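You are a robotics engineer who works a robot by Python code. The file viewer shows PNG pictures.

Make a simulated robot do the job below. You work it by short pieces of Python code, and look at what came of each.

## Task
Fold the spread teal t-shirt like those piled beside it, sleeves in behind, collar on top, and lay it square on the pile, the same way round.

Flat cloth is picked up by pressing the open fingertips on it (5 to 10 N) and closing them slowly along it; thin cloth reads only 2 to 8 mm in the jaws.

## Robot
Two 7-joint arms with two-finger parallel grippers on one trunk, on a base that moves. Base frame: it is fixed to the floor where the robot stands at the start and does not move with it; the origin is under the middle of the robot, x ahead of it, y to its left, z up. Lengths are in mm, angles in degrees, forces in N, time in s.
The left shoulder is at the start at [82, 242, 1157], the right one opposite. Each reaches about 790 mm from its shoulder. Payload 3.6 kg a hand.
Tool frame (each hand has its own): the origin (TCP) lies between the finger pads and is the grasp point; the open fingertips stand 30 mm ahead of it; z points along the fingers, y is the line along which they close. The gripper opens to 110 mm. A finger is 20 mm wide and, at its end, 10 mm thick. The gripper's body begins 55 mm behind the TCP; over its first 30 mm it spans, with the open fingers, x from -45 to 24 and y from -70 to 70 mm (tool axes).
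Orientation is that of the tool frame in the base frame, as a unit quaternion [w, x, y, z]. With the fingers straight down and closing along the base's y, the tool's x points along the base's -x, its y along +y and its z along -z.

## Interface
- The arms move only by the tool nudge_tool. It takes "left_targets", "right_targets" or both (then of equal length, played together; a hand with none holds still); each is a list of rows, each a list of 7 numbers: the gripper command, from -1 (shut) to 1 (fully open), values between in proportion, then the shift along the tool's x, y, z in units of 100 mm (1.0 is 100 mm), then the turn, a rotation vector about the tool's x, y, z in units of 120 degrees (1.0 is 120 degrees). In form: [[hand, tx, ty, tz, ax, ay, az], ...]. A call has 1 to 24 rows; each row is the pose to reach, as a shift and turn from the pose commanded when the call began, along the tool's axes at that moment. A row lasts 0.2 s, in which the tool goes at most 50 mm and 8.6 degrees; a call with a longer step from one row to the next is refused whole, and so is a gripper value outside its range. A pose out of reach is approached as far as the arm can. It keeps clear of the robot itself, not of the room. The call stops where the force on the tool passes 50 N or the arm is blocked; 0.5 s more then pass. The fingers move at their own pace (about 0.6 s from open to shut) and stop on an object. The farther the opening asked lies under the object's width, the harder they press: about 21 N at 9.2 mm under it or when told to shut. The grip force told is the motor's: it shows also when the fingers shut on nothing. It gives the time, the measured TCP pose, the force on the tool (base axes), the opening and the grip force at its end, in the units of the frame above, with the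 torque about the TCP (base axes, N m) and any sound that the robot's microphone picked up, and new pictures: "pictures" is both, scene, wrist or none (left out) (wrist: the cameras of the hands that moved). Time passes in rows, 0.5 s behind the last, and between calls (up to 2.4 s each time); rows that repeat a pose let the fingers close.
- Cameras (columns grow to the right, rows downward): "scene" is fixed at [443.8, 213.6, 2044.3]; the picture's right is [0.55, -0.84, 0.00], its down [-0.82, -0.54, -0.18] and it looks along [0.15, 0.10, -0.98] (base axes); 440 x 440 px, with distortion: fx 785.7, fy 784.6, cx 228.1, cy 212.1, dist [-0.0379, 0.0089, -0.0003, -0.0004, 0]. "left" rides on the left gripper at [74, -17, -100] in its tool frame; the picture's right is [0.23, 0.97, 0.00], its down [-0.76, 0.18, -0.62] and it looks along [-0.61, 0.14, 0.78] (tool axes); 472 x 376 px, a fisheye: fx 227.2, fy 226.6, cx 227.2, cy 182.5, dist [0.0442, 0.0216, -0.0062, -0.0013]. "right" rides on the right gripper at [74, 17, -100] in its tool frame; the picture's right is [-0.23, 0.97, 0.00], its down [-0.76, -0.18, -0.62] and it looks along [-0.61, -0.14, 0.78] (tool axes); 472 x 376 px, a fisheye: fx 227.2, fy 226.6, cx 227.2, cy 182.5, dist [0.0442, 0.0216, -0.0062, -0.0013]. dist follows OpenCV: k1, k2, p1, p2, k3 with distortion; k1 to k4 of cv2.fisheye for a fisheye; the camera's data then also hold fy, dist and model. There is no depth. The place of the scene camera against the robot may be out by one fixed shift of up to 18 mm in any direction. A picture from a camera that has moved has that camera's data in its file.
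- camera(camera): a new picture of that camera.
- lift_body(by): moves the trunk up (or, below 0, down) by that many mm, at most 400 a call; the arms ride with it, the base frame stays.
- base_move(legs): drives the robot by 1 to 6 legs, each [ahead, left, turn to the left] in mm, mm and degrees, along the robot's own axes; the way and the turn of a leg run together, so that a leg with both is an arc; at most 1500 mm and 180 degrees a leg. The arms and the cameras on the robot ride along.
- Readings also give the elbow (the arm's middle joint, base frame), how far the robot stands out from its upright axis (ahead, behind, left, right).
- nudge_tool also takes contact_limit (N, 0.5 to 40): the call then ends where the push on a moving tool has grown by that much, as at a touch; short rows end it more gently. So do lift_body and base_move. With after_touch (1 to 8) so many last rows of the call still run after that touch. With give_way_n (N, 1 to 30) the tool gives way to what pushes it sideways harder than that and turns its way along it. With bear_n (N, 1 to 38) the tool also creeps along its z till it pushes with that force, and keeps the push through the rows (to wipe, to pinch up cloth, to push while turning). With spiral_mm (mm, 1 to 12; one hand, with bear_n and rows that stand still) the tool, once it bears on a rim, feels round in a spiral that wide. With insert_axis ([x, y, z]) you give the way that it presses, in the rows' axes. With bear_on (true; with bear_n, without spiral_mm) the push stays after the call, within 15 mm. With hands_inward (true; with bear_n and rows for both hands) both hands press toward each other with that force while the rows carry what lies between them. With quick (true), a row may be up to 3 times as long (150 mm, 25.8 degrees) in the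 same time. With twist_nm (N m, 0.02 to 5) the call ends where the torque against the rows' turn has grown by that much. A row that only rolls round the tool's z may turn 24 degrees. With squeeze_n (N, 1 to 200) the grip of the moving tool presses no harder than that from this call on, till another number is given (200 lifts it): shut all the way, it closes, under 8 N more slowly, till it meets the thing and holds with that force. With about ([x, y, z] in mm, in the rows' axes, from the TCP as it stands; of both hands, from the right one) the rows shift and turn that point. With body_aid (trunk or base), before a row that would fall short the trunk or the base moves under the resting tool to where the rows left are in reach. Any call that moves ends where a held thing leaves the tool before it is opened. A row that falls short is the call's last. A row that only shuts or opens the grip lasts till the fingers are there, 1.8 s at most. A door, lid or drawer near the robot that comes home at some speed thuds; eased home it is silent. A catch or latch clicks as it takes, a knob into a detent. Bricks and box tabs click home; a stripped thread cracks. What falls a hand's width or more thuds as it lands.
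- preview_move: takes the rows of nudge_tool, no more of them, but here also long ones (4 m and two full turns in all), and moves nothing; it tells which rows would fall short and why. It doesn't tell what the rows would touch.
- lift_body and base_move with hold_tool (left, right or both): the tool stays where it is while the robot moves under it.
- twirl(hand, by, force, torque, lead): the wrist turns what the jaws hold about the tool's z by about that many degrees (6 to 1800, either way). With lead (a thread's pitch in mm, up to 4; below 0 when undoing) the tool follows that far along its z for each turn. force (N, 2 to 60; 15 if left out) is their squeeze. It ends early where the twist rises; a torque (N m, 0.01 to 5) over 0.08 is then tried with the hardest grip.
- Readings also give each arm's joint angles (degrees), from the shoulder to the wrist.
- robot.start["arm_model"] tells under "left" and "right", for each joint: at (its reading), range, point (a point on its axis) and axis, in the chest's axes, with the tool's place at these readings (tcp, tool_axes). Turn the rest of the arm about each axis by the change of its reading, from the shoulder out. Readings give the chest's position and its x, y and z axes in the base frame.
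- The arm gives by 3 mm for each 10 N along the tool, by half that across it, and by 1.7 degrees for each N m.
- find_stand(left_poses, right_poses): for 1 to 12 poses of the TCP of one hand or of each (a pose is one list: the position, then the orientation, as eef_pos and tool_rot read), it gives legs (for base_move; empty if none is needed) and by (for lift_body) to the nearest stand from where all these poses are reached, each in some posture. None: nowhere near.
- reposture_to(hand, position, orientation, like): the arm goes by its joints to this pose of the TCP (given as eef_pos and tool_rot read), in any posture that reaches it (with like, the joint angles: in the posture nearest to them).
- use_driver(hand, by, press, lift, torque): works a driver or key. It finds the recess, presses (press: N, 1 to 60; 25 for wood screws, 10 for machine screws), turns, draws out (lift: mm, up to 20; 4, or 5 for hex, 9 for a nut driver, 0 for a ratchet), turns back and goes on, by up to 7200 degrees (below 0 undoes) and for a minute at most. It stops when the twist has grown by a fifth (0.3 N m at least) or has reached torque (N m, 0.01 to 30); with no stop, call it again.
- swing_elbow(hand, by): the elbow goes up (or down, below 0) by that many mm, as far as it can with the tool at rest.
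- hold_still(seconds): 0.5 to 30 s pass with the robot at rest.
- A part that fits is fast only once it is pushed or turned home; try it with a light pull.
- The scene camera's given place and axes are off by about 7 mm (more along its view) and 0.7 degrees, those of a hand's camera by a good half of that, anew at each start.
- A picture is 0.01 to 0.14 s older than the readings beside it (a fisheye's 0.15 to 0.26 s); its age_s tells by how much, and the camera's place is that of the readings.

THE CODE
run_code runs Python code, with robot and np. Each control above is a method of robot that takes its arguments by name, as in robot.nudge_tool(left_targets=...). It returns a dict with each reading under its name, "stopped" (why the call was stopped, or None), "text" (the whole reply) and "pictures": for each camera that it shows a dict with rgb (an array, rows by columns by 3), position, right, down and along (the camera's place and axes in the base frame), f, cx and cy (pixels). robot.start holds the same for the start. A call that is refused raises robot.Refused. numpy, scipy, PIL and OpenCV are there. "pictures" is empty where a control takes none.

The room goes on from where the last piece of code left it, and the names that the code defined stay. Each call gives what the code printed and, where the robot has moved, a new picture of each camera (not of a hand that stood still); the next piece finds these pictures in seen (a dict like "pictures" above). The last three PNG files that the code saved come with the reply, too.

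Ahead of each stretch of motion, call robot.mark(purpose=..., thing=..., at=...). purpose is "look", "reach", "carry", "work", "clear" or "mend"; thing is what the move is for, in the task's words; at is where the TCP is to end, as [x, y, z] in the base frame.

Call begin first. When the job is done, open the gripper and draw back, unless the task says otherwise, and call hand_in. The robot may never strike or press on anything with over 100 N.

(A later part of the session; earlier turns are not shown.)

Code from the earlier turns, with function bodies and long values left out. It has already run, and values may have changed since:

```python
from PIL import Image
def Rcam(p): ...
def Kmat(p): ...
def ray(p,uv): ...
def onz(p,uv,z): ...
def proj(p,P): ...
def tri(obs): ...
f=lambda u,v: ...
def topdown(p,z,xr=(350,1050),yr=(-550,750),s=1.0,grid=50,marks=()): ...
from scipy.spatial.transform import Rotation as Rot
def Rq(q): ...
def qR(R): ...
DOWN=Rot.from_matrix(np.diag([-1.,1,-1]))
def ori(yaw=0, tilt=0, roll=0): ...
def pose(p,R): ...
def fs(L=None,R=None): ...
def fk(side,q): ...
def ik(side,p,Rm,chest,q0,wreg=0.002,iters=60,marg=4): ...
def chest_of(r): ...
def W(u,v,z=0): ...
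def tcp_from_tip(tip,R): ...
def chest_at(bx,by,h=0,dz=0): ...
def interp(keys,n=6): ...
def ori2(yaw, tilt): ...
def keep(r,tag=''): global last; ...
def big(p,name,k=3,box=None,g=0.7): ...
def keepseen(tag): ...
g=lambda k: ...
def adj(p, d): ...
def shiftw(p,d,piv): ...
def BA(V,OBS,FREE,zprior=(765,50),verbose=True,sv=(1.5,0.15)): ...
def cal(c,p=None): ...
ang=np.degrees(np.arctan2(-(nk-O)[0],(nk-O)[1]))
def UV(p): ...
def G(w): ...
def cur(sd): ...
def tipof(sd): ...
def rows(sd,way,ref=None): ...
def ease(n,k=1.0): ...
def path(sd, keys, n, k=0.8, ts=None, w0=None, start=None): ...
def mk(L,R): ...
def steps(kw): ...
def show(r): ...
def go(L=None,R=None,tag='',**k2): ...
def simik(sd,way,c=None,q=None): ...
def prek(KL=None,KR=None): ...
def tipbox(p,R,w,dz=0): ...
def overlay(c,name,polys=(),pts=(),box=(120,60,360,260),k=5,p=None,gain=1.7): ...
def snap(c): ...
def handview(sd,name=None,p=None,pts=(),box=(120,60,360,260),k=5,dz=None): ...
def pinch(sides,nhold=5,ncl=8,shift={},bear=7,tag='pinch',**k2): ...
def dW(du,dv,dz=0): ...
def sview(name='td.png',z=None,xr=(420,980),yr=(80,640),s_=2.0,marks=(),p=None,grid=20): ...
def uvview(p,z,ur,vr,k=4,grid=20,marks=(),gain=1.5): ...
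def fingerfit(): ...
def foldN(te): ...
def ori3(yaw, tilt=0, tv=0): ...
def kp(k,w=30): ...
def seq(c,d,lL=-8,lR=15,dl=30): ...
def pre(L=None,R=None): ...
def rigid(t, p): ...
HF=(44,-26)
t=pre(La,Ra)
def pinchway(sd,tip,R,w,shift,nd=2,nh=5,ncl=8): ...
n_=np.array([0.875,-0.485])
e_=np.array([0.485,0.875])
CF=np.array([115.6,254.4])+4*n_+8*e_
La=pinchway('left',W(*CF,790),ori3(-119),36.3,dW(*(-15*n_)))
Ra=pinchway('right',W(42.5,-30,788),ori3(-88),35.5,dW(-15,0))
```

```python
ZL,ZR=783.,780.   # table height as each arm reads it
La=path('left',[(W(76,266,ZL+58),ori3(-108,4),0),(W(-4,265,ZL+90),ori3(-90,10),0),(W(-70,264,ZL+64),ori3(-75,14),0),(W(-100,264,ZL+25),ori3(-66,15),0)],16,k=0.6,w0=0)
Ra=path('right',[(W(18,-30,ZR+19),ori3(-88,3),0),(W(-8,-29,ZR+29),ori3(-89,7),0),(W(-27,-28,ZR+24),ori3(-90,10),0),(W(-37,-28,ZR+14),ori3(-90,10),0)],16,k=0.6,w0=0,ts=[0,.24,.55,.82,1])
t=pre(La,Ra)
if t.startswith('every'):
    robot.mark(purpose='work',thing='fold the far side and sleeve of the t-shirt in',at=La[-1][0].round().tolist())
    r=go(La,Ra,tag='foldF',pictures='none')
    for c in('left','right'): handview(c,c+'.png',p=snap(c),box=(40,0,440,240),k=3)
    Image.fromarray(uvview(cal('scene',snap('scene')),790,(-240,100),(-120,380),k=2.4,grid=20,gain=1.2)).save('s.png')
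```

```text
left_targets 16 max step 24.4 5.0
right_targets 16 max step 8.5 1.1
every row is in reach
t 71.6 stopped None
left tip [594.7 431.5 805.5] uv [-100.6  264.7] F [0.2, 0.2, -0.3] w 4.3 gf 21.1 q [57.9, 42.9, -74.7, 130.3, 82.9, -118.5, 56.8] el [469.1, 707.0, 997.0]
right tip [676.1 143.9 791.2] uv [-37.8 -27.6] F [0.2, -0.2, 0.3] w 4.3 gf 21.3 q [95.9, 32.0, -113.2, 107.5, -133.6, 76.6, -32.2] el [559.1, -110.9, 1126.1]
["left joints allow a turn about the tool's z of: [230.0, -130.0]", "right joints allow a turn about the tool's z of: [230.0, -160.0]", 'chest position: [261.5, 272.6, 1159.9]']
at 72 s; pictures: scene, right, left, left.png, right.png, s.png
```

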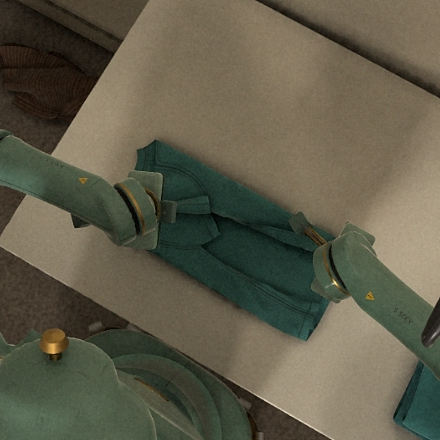

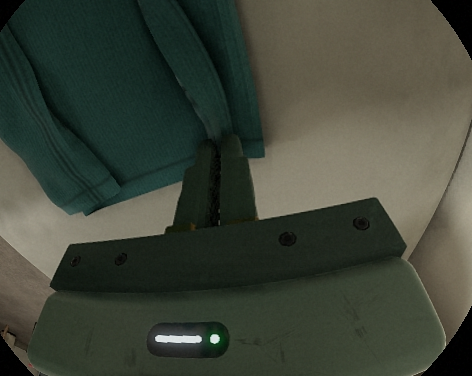

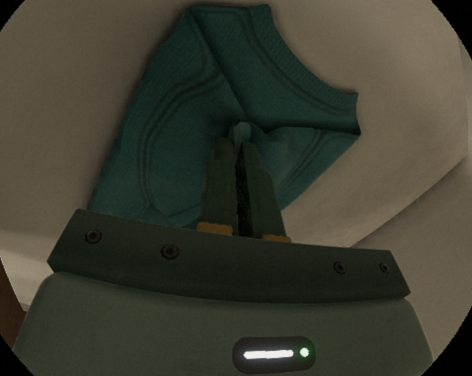

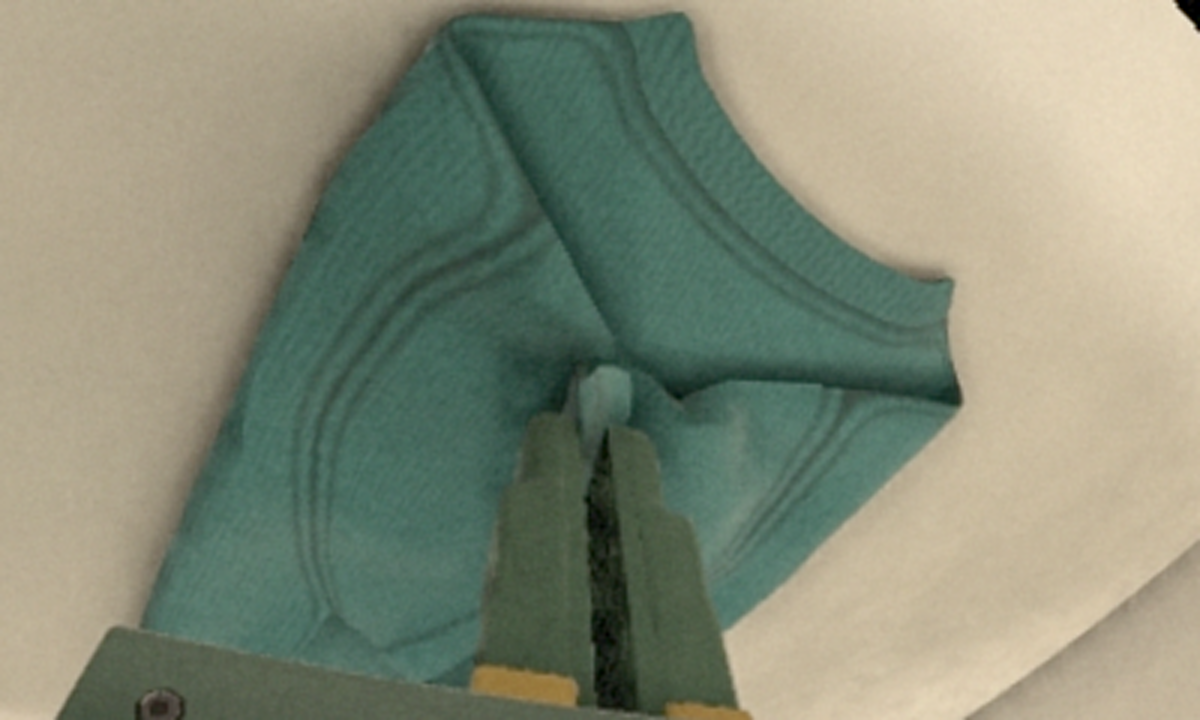

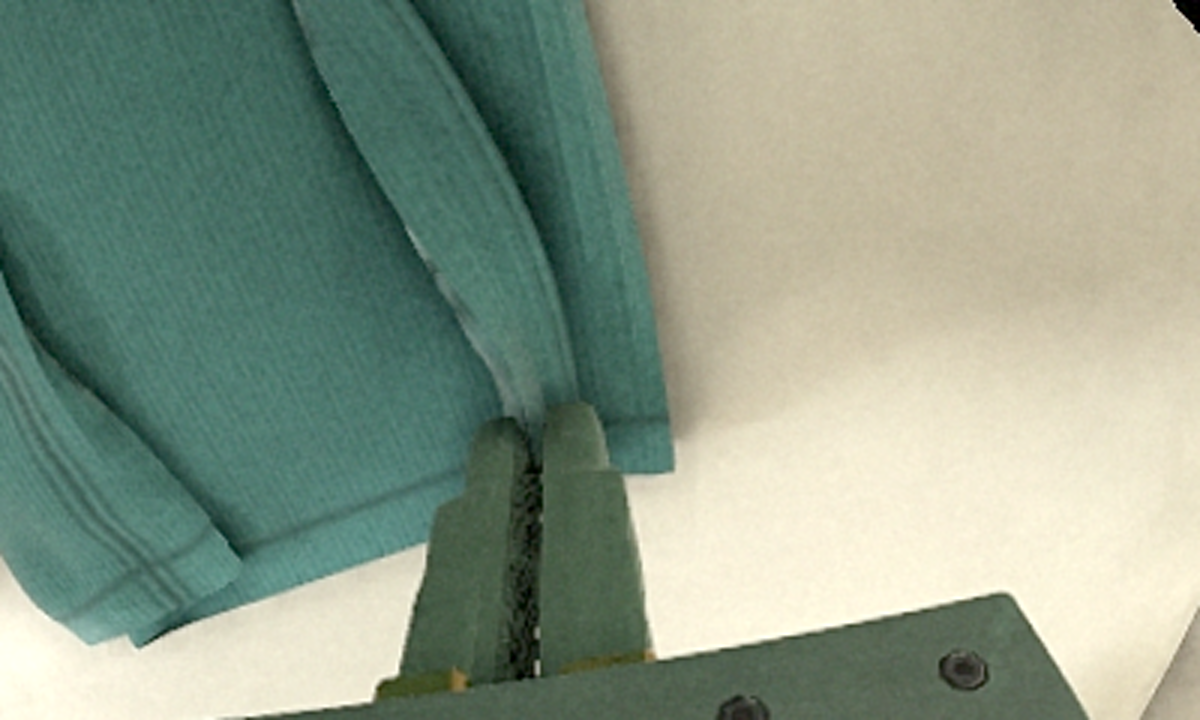

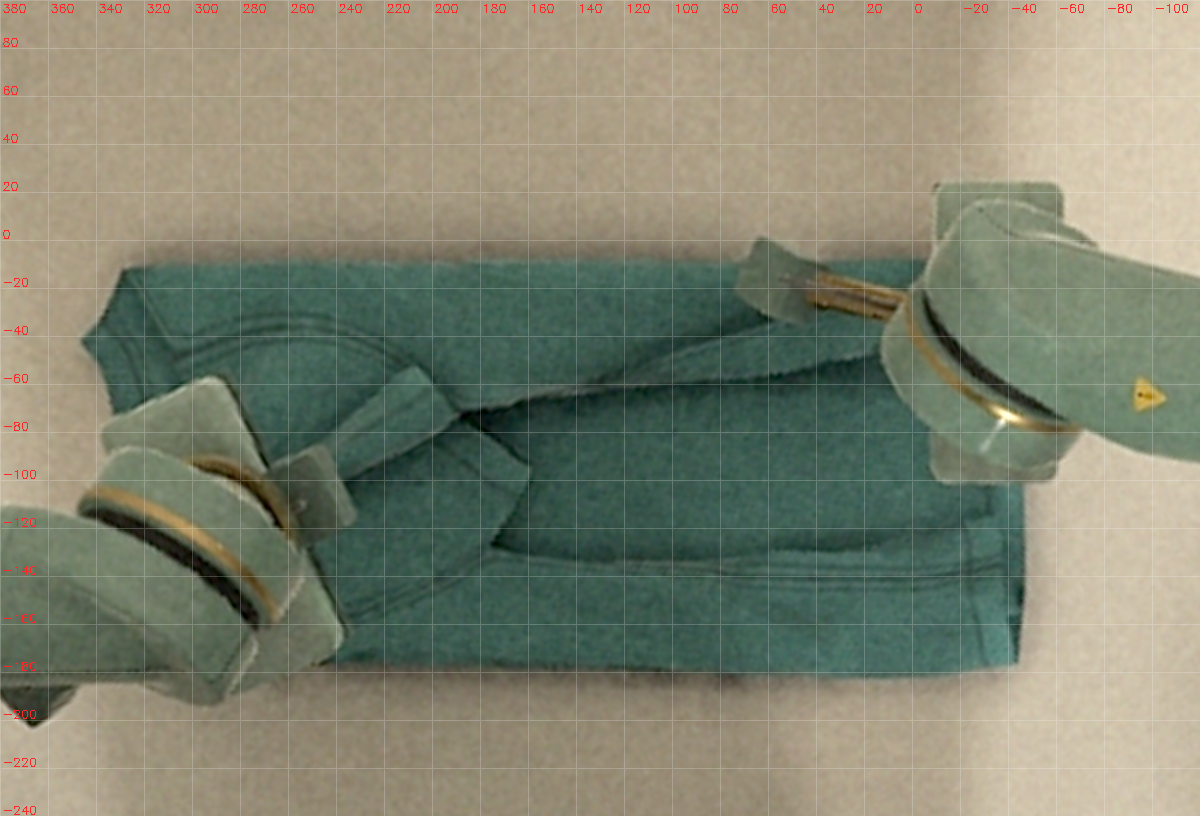

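```python
La=path('left',[(W(-101,264,803),ori3(-66,7),0)],3,k=0.3,w0=0)
Ra=path('right',[(W(-45,-28,790),ori3(-90,4),0)],3,k=0.3,w0=0)
La+=path('left',[(W(-114,258,802),ori3(-66,-3),26),(W(-135,246,801.5),ori3(-66,-5),26),(W(-160,234,803),ori3(-68,-5),26),(W(-168,225,835),ori3(-78,-5),26)],13,k=0.2,w0=4,start=La[-1][:2],ts=[0,.25,.5,.76,1])
Ra+=path('right',[(W(-58,-26,789.5),ori3(-90,-3),26),(W(-80,-22,789.5),ori3(-90,-6),26),(W(-103,-20,791),ori3(-90,-8),26),(W(-115,-25,825),ori3(-100,-4),26)],13,k=0.2,w0=4,start=Ra[-1][:2],ts=[0,.25,.5,.76,1])
t=pre(La,Ra)
if t.startswith('every'):
    robot.mark(purpose='work',thing='lay the far flap of the t-shirt flat',at=La[-1][0].round().tolist())
    r=go(La,Ra,tag='relF',pictures='none')
    for c in('left','right'): handview(c,c+'.png',p=snap(c),box=(40,0,440,240),k=3)
    Image.fromarray(uvview(cal('scene',snap('scene')),790,(-240,100),(-120,380),k=2.4,grid=20,gain=1.2)).save('s.png')
```

```text
left_targets 16 max step 12.5 3.2
right_targets 16 max step 13.6 3.4
every row is in reach
t 75.3 stopped None
left tip [530.3 387.8 834.6] uv [-167.7  225.1] F [-0.1, 0.2, -0.6] w 26.1 gf 0.2 q [68.3, 35.7, -78.7, 128.6, 112.8, -123.3, 57.4] el [513.1, 673.9, 1020.1]
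right tip [599.2 141.4 824.6] uv [-114.7  -25.2] F [0.0, 0.1, -0.1] w 25.7 gf 0.1 q [98.4, 34.9, -110.1, 116.0, -121.8, 86.2, -26.3] el [553.1, -123.9, 1138.9]
["left joints allow a turn about the tool's z of: [250.0, -120.0]", "right joints allow a turn about the tool's z of: [230.0, -150.0]", 'chest position: [261.6, 272.5, 1159.9]']
at 75 s; pictures: scene, right, left, left.png, right.png, s.png
```

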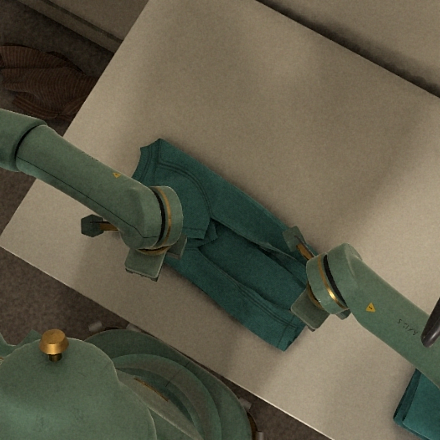

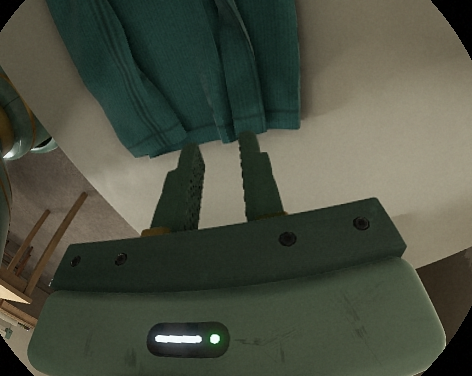

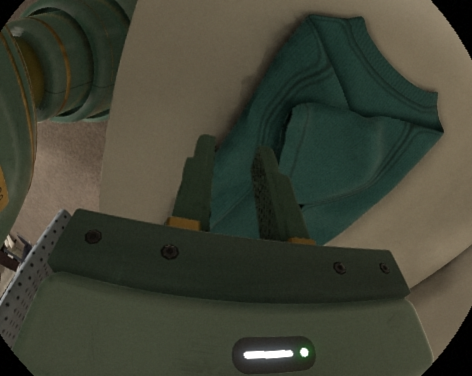

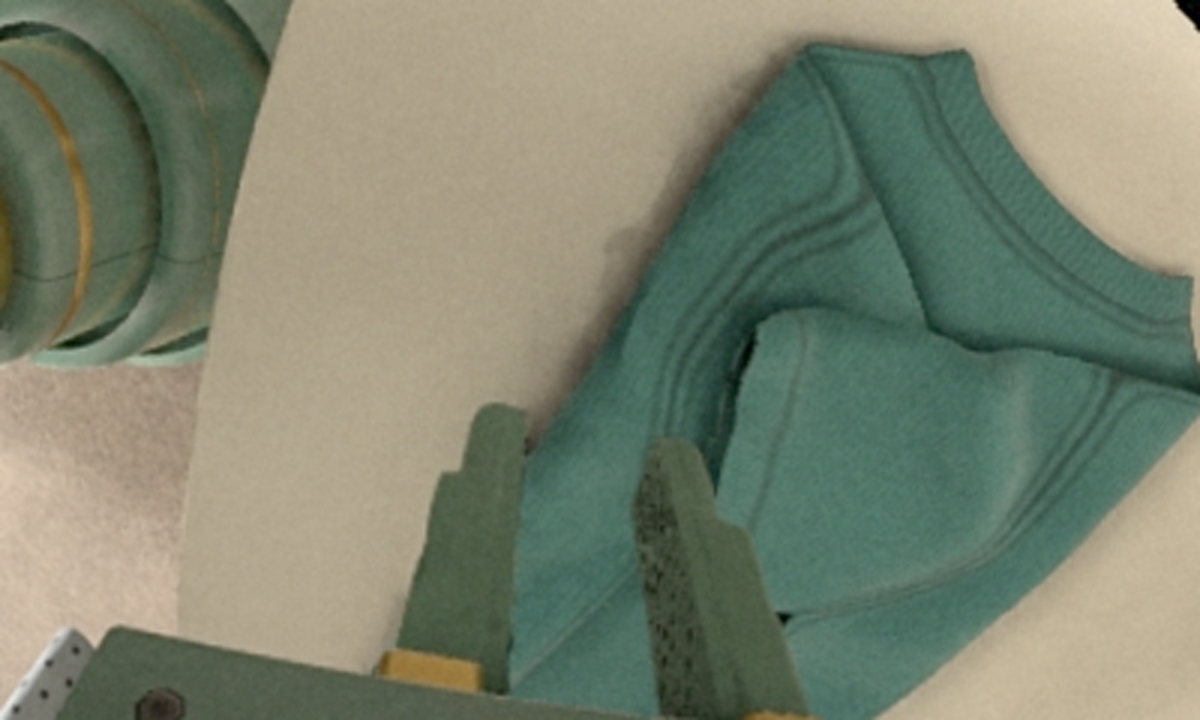

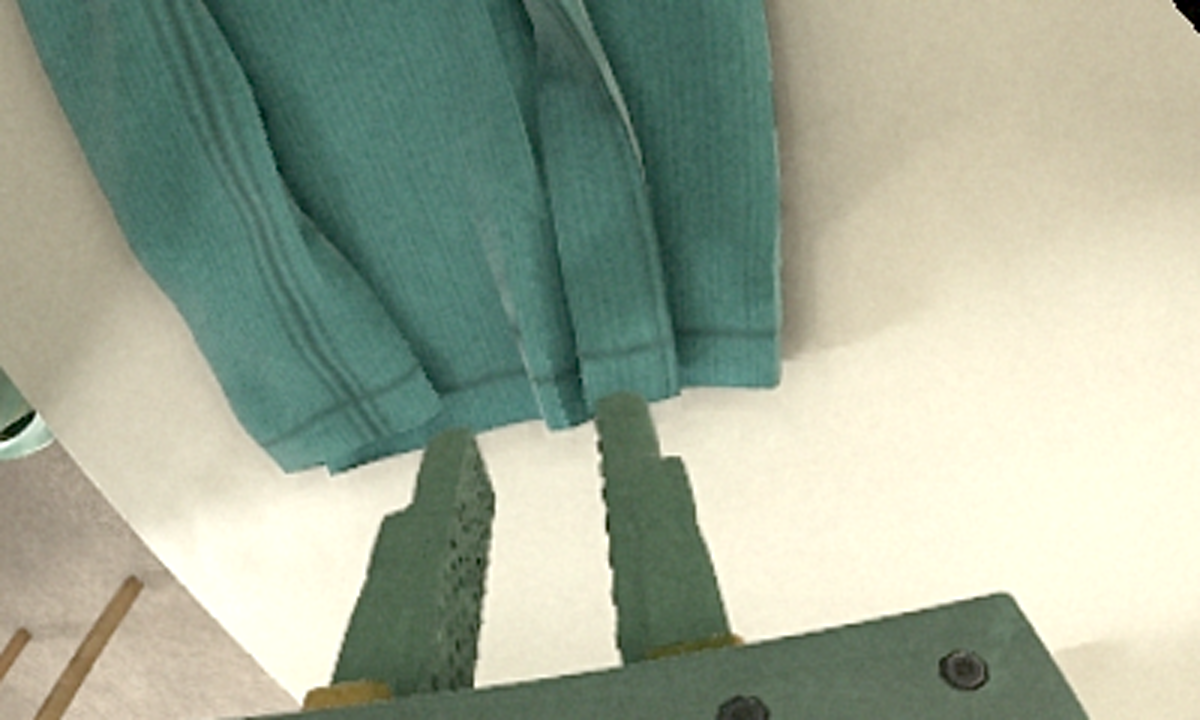

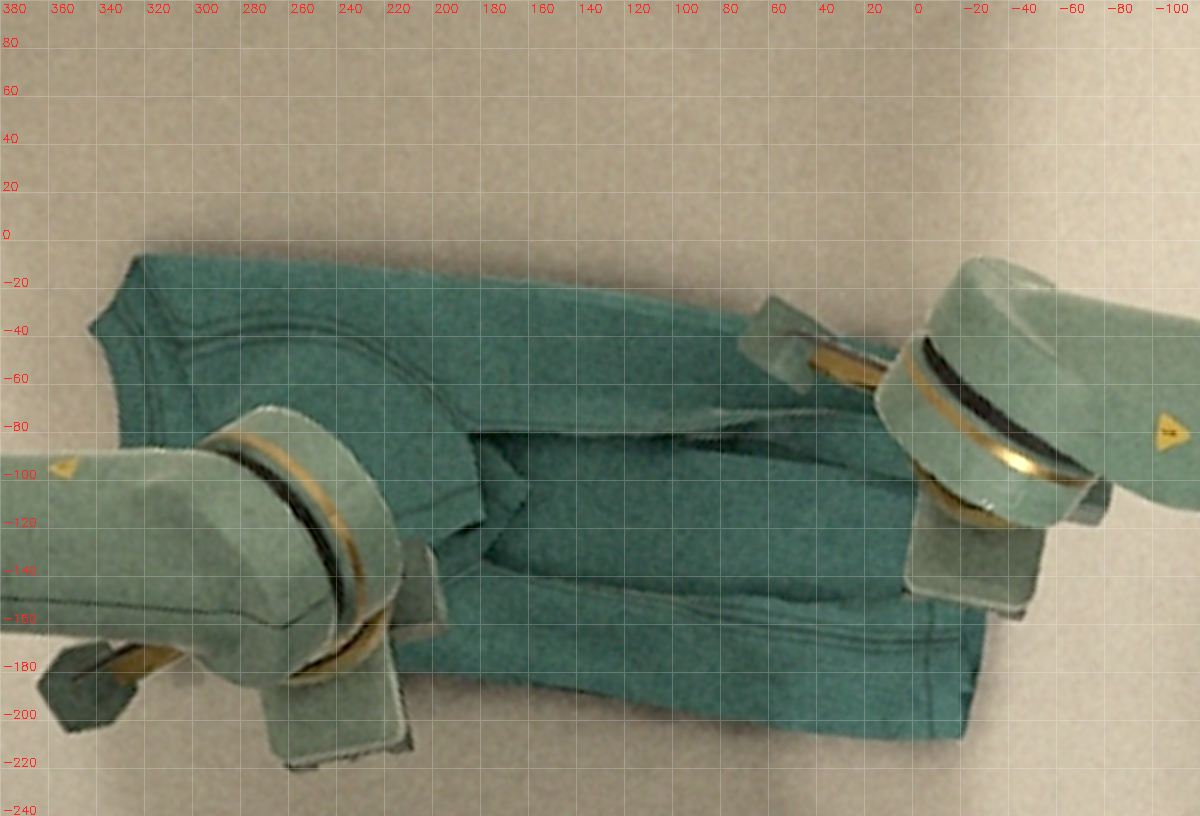

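```python
P8={c:snap(c) for c in('scene','left','right')}
Image.fromarray(uvview(cal('right',P8['right']),788,(-240,0),(-70,130),k=4.5,grid=10,gain=1.7)).save('r.png')
Image.fromarray(uvview(cal('left',P8['left']),790,(-220,20),(120,380),k=4,grid=10,gain=1.7)).save('l.png')
```

```text
at 75 s; pictures: r.png, l.png
```

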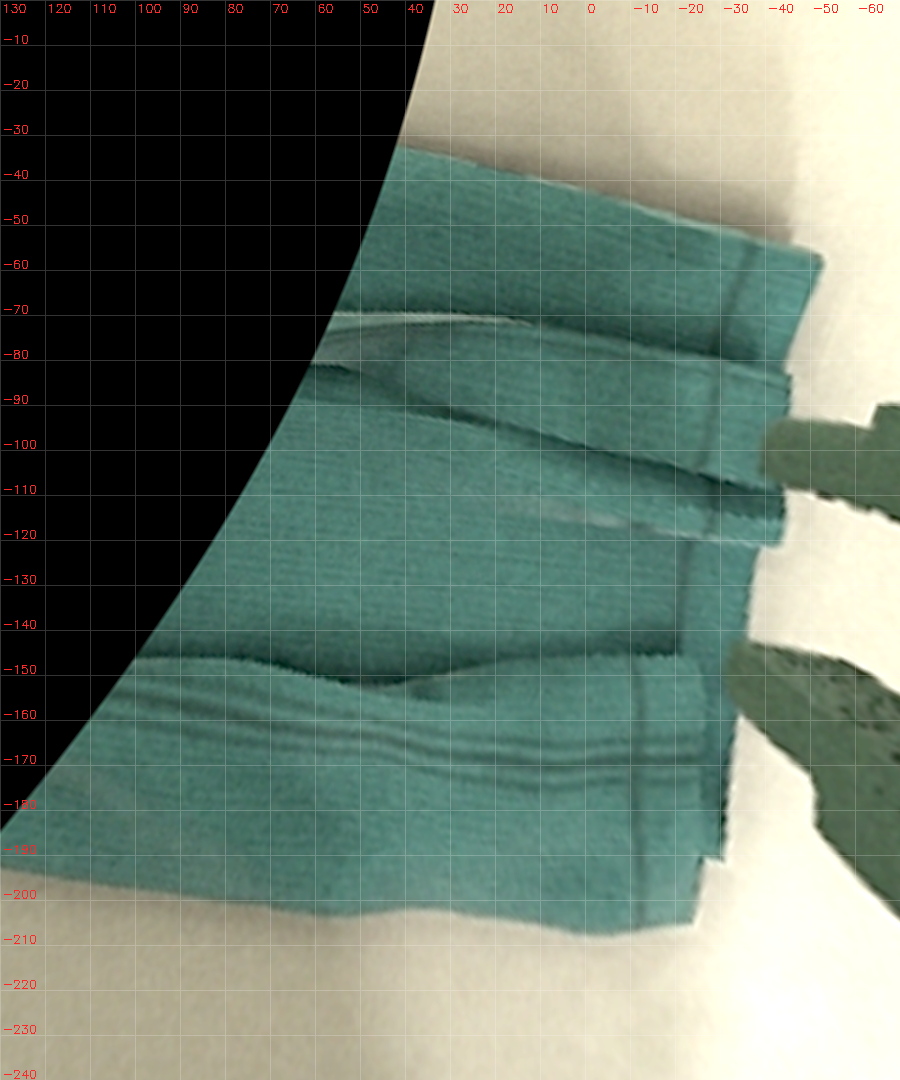

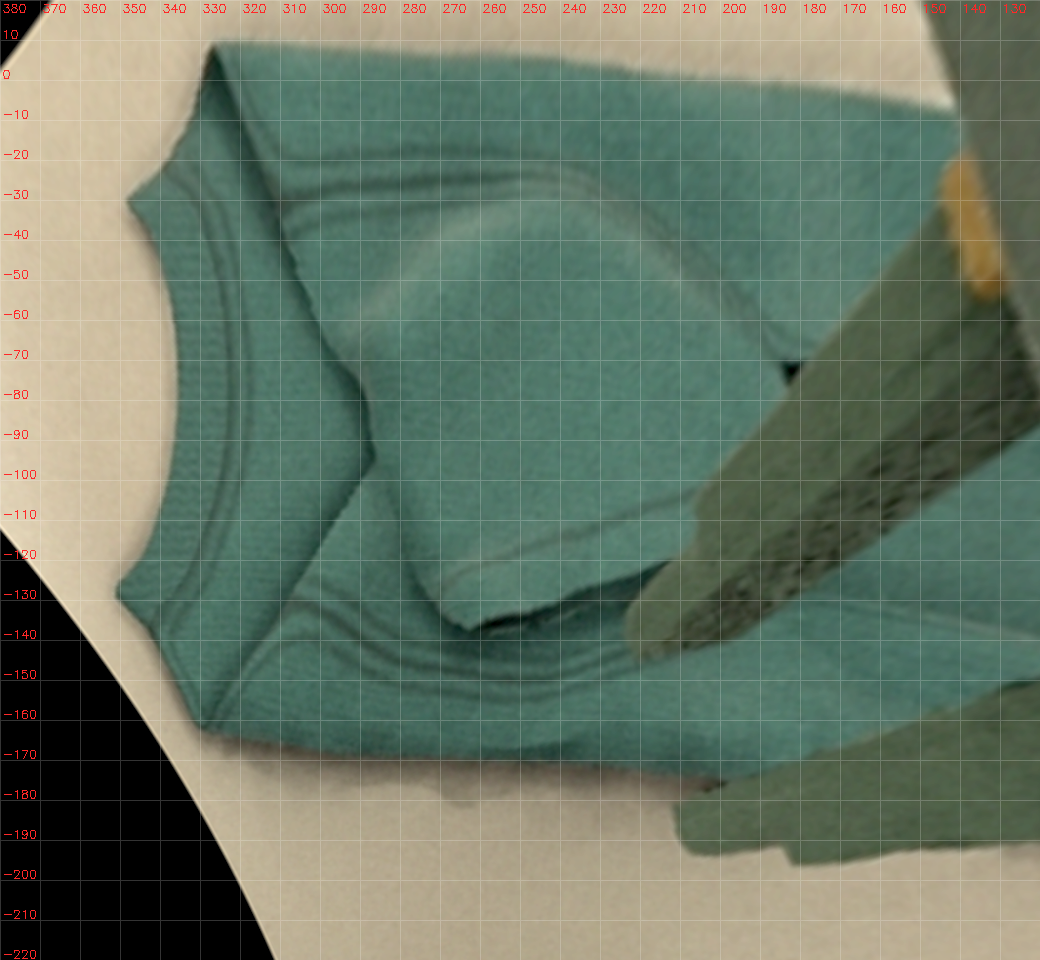

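```python
def oriS(rot,yaw,lean=0,flip=0):
    # strip frame turned by rot from the u-v frame; lean>0: fingers point to the strip's far side; flip>0: fingers point to the collar
    return Rot.from_euler('z',ang+rot,degrees=True)*Rot.from_euler('x',flip,degrees=True)*Rot.from_euler('y',-lean,degrees=True)*Rot.from_euler('z',yaw,degrees=True)*DOWN
La=path('left',[(W(-110,160,855),oriS(-4,-115,-8),30),(W(-62,50,850),oriS(-10,-165,-12),35),(W(-69,-24,808),oriS(-12,-180,-10),35)],19,k=0.5)
Ra=path('right',[(W(-150,-22,832),oriS(-5,-125,5),30),(W(-182,-10,825),oriS(-7,-165,14),35),(W(-188,-4,805),oriS(-7,-180,15),35)],19,k=0.5,ts=[0,.3,.65,1])
t=pre(La,Ra)
# look ahead over the half fold
def kq(u,v,z,R,w=0): return (tcp_from_tip(W(u,v,z),R),R,w)
print(robot.preview_move(**mk(La[5::6]+[La[-1],kq(-66,-9,787,oriS(-12,-180,-10)),kq(-35,150,900,oriS(-6,-180,-10)),kq(-22,290,810,oriS(-4,-180,-10)),kq(-20,335,808,oriS(-4,-180,-10))],
   Ra[5::6]+[Ra[-1],kq(-186,11,786,oriS(-7,-180,15)),kq(-170,160,900,oriS(-5,-180,15)),kq(-159,300,808,oriS(-4,-180,15)),kq(-156,345,806,oriS(-4,-180,15))]))['text'])
```

```text
left_targets 19 max step 21.7 8.0
right_targets 19 max step 8.8 8.3
every row is in reach
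right hand would fall short: row 8 (row 8: joint 2, 5 at its end (1 is at the shoulder); short by 41.0 mm and 0.0 degrees; no clear posture reaches the last pose from here; it does with the base 71.0 mm ahead and 71.0 to the left; with body_aid the robot looks for a place from which the rows are in reach)
at 75 s; pictures: scene
```

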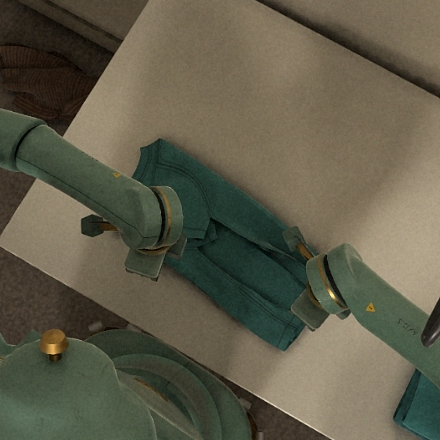

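```python
robot.mark(purpose='reach',thing='hem corners of the t-shirt',at=La[-1][0].round().tolist())
r=go(La,Ra,tag='overHem',pictures='none')
def landview(sd,zt,name,p,box=(120,60,360,230),k=5):
    pp,R=cur(sd); w=last[sd+'_gripper_width']; tip=tipof(sd); d=(zt-tip[2])/R.as_matrix()[2,2]
    off={'left':np.array([0.5,-1.2,0]),'right':np.array([-2.5,2.2,0])}[sd]   # where the real fingers sit against the model
    pp=pp+R.apply(off)
    overlay(sd,name,[(b,(255,255,255)) for b in tipbox(pp,R,w,d)]+[(b,(255,0,0)) for b in tipbox(pp,R,w,0)],box=box,k=k,p=cal(sd,p))
P9={c:snap(c) for c in('scene','left','right')}
landview('left',788,'left.png',P9['left']); landview('right',786,'right.png',P9['right'])
```

```text
t 79.5 stopped None
left tip [645.1 145.6 809.4] uv [-68.6 -24. ] F [0.2, 0.2, -0.3] w 35.5 gf 0.0 q [66.6, -20.1, -61.8, 52.3, 96.0, -129.7, -79.2] el [525.0, 383.2, 1011.0]
right tip [524.4 157.9 805. ] uv [-188.2   -3.9] F [-0.1, -0.3, 0.3] w 34.7 gf 0.2 q [90.3, 30.3, -115.9, 139.1, -164.3, 101.6, 88.1] el [558.1, -102.9, 1096.1]
["left joints allow a turn about the tool's z of: [90.0, -270.0]", "right joints allow a turn about the tool's z of: [80.0, -310.0]", 'chest position: [261.5, 272.9, 1159.3]']
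at 79 s; pictures: scene, right, left, left.png, right.png
```

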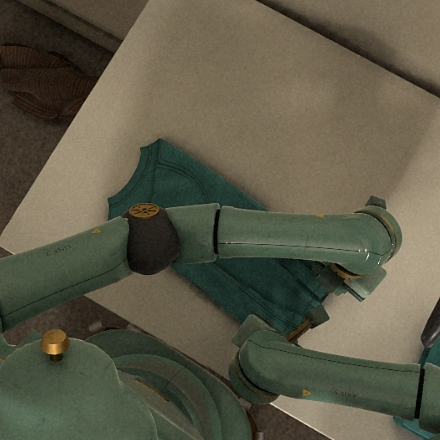

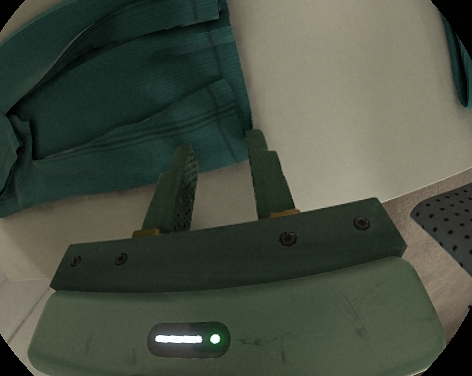

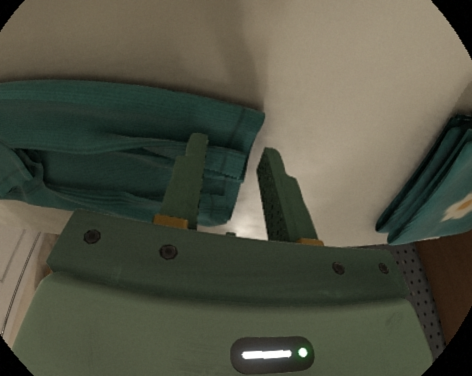

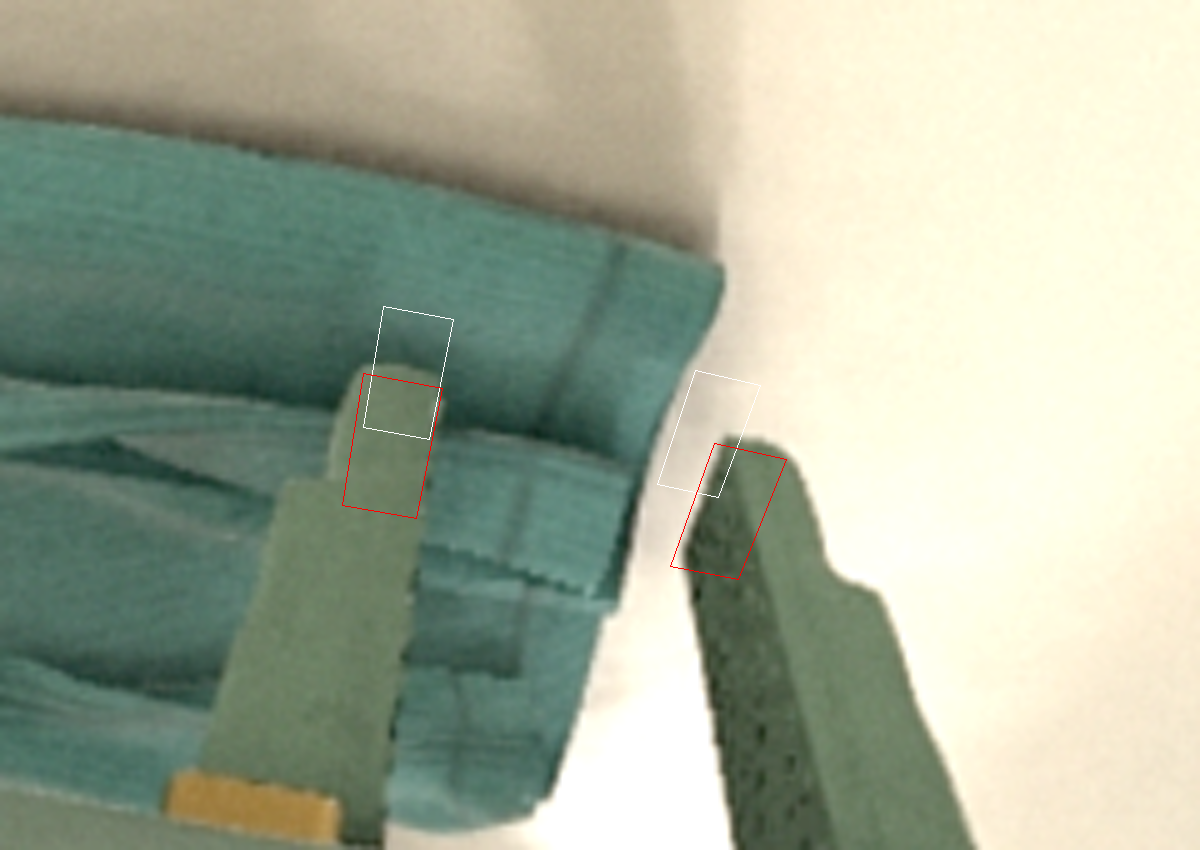

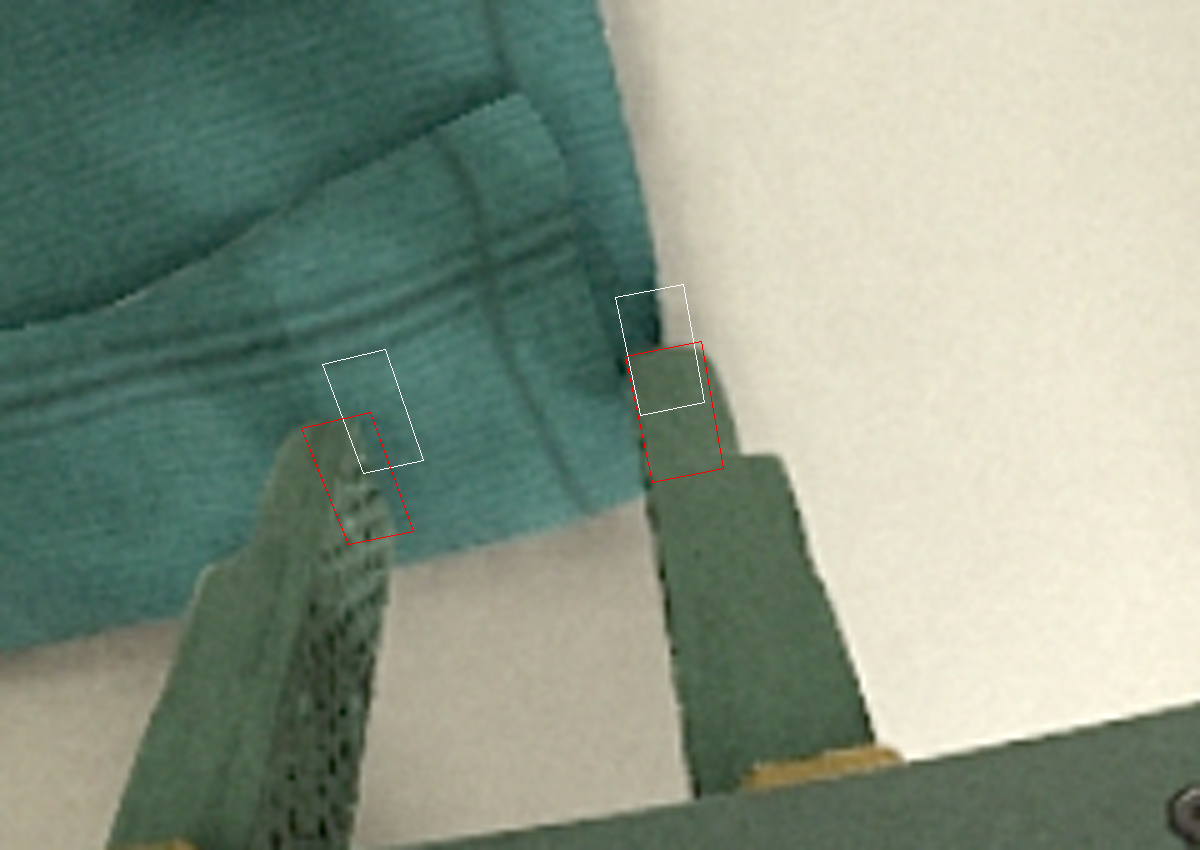

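```python
La=pinchway('left',W(-59.1,-16.8,796),oriS(-12,-180,-10),35.5,dW(0.208*13,0.978*13),nd=3,nh=5)
Ra=pinchway('right',W(-187.1,3.0,793),oriS(-7,-180,15),34.7,dW(0.122*13,0.993*13),nd=3,nh=5)
print(pre(La,Ra))
robot.mark(purpose='reach',thing='hem corners of the t-shirt',at=La[-1][0].round().tolist())
r=go(La,Ra,tag='pinchHem',bear_n=7,pictures='none')
for c in('left','right'): handview(c,c+'.png',p=snap(c),box=(40,0,440,240),k=3)
Image.fromarray(uvview(cal('scene',snap('scene')),790,(-260,60),(-120,380),k=2.4,grid=20,gain=1.2)).save('s.png')
```

```text
left_targets 18 max step 5.9 0.2
right_targets 18 max step 4.6 0.0
every row is in reach
every row is in reach
t 88.0 stopped None
left tip [654.3 165.1 788.3] uv [-58.2  -5.1] F [-1.2, -1.3, 6.2] w 8.2 gf 6.8 q [64.7, -17.3, -61.9, 53.1, 92.9, -127.0, -83.5] el [526.2, 398.0, 999.9]
right tip [528.6 176.6 784.4] uv [-182.9   14.4] F [0.4, -2.0, 6.9] w 5.9 gf 2.9 q [89.7, 24.8, -118.7, 134.0, -164.3, 98.6, 91.9] el [568.0, -76.0, 1090.0]
["left joints allow a turn about the tool's z of: [80.0, -260.0]", "right joints allow a turn about the tool's z of: [80.0, -310.0]", 'chest position: [260.9, 272.5, 1159.3]']
at 88 s; pictures: scene, right, left, left.png, right.png, s.png
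```

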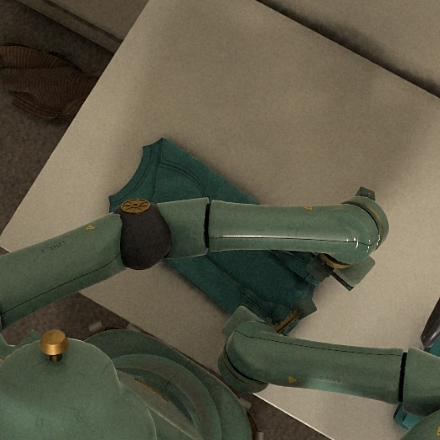

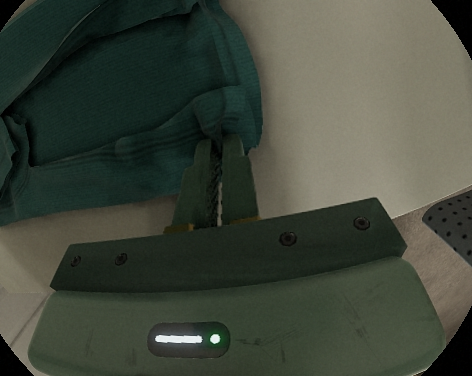

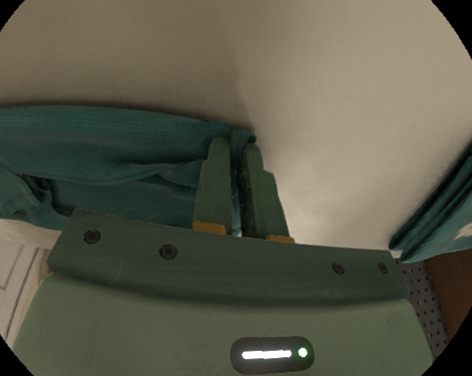

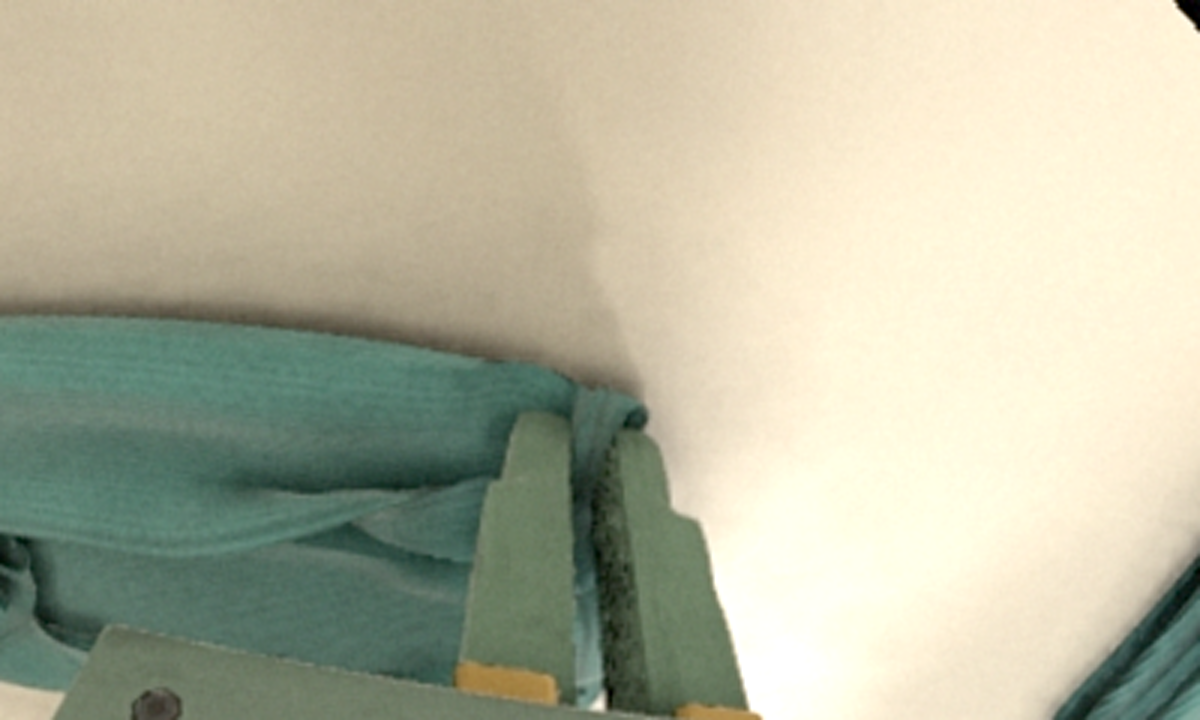

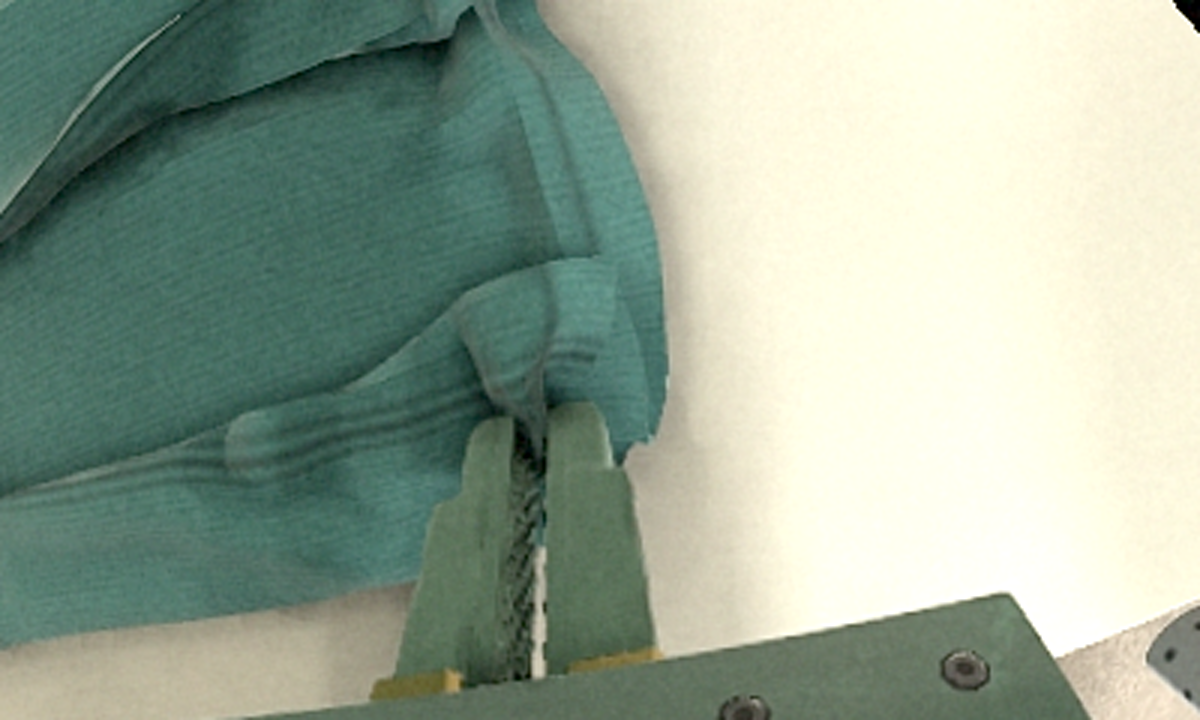

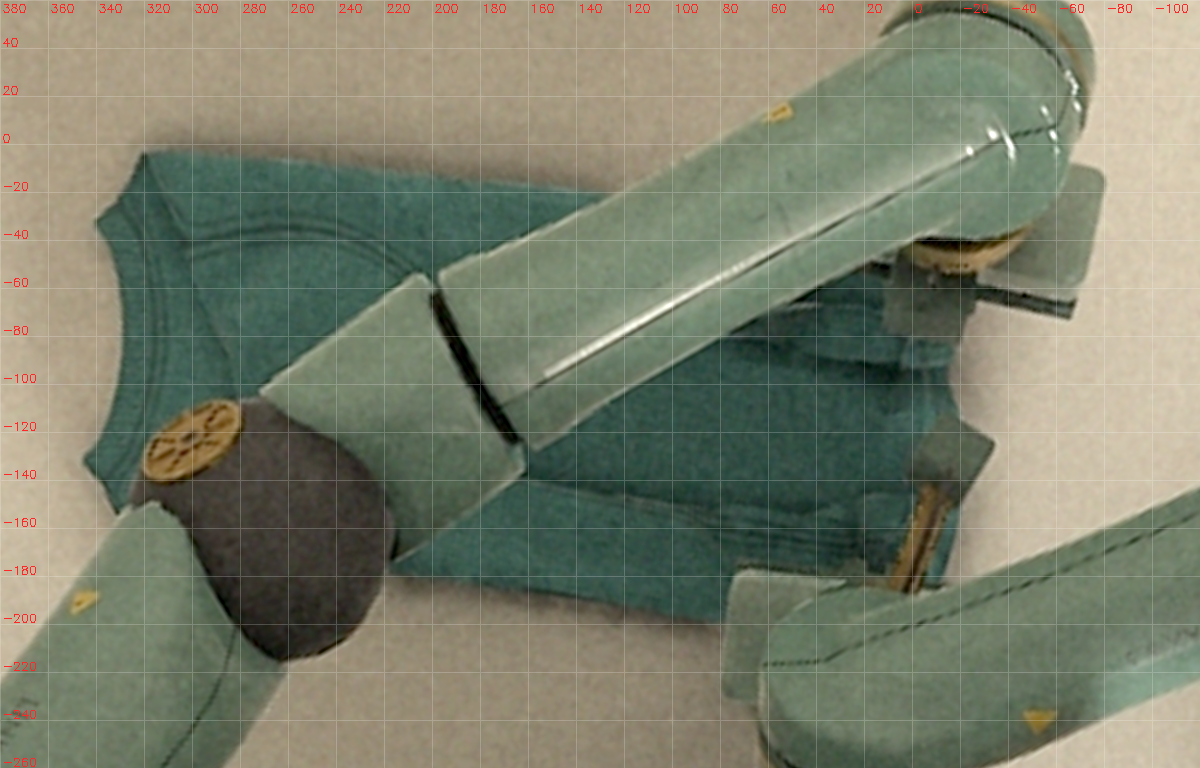

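```python
C0=np.array([-98.5,154.2]); th=np.radians(4.8); a_=np.array([np.sin(th),np.cos(th)]); n_=np.array([np.cos(th),-np.sin(th)])
def SW(s_,n,z): return W(*(C0+s_*a_+n*n_),z)
def SN(sd): d=UV(tipof(sd))-C0; return d@a_,d@n_
print(SN('left'),SN('right'))
La=path('left',[(SW(-128,58,ZL+62),oriS(-10,-180,-10,3),0),(SW(-70,64,ZL+115),oriS(-7,-180,-10,6),0),(SW(-15,68,ZL+132),oriS(-5,-180,-10,8),0)],11,k=0.5,w0=0)
Ra=path('right',[(SW(-122,-70,ZR+62),oriS(-6,-180,15,3),0),(SW(-68,-65,ZR+115),oriS(-5,-180,15,6),0),(SW(-15,-61,ZR+132),oriS(-5,-180,15,8),0)],11,k=0.5,w0=0)
t=pre(La,Ra)
if t.startswith('every'):
    robot.mark(purpose='work',thing='fold the hem of the t-shirt up to the shoulders',at=La[-1][0].round().tolist())
    r=go(La,Ra,tag='half1',pictures='none')
    for c in('left','right'): handview(c,c+'.png',p=snap(c),box=(40,0,440,240),k=3)
    Image.fromarray(uvview(cal('scene',snap('scene')),790,(-260,60),(-120,380),k=2.4,grid=20,gain=1.2)).save('s.png')
```

```text
(np.float64(-155.32866888990557), np.float64(53.46134688653473)) (np.float64(-146.32593896872663), np.float64(-72.4418110912405))
left_targets 11 max step 24.0 1.3
right_targets 11 max step 23.4 1.0
every row is in reach
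t 90.7 stopped None
left tip [670.8 306.1 912.1] uv [-32.6 134.6] F [0.2, 0.1, -0.2] w 7.4 gf 5.1 q [86.5, 8.9, -77.0, 82.1, 137.0, -141.3, -53.3] el [586.2, 534.9, 1091.0]
right tip [544.1 307.9 909.4] uv [-159.   144.5] F [-0.2, -0.2, 0.3] w 3.5 gf 20.8 q [98.8, 9.0, -96.8, 126.1, -144.1, 103.1, 89.5] el [593.1, 12.1, 1148.0]
["left joints allow a turn about the tool's z of: [130.0, -270.0]", "right joints allow a turn about the tool's z of: [100.0, -300.0]", 'chest position: [261.3, 272.5, 1160.4]']
at 91 s; pictures: scene, right, left, left.png, right.png, s.png
```

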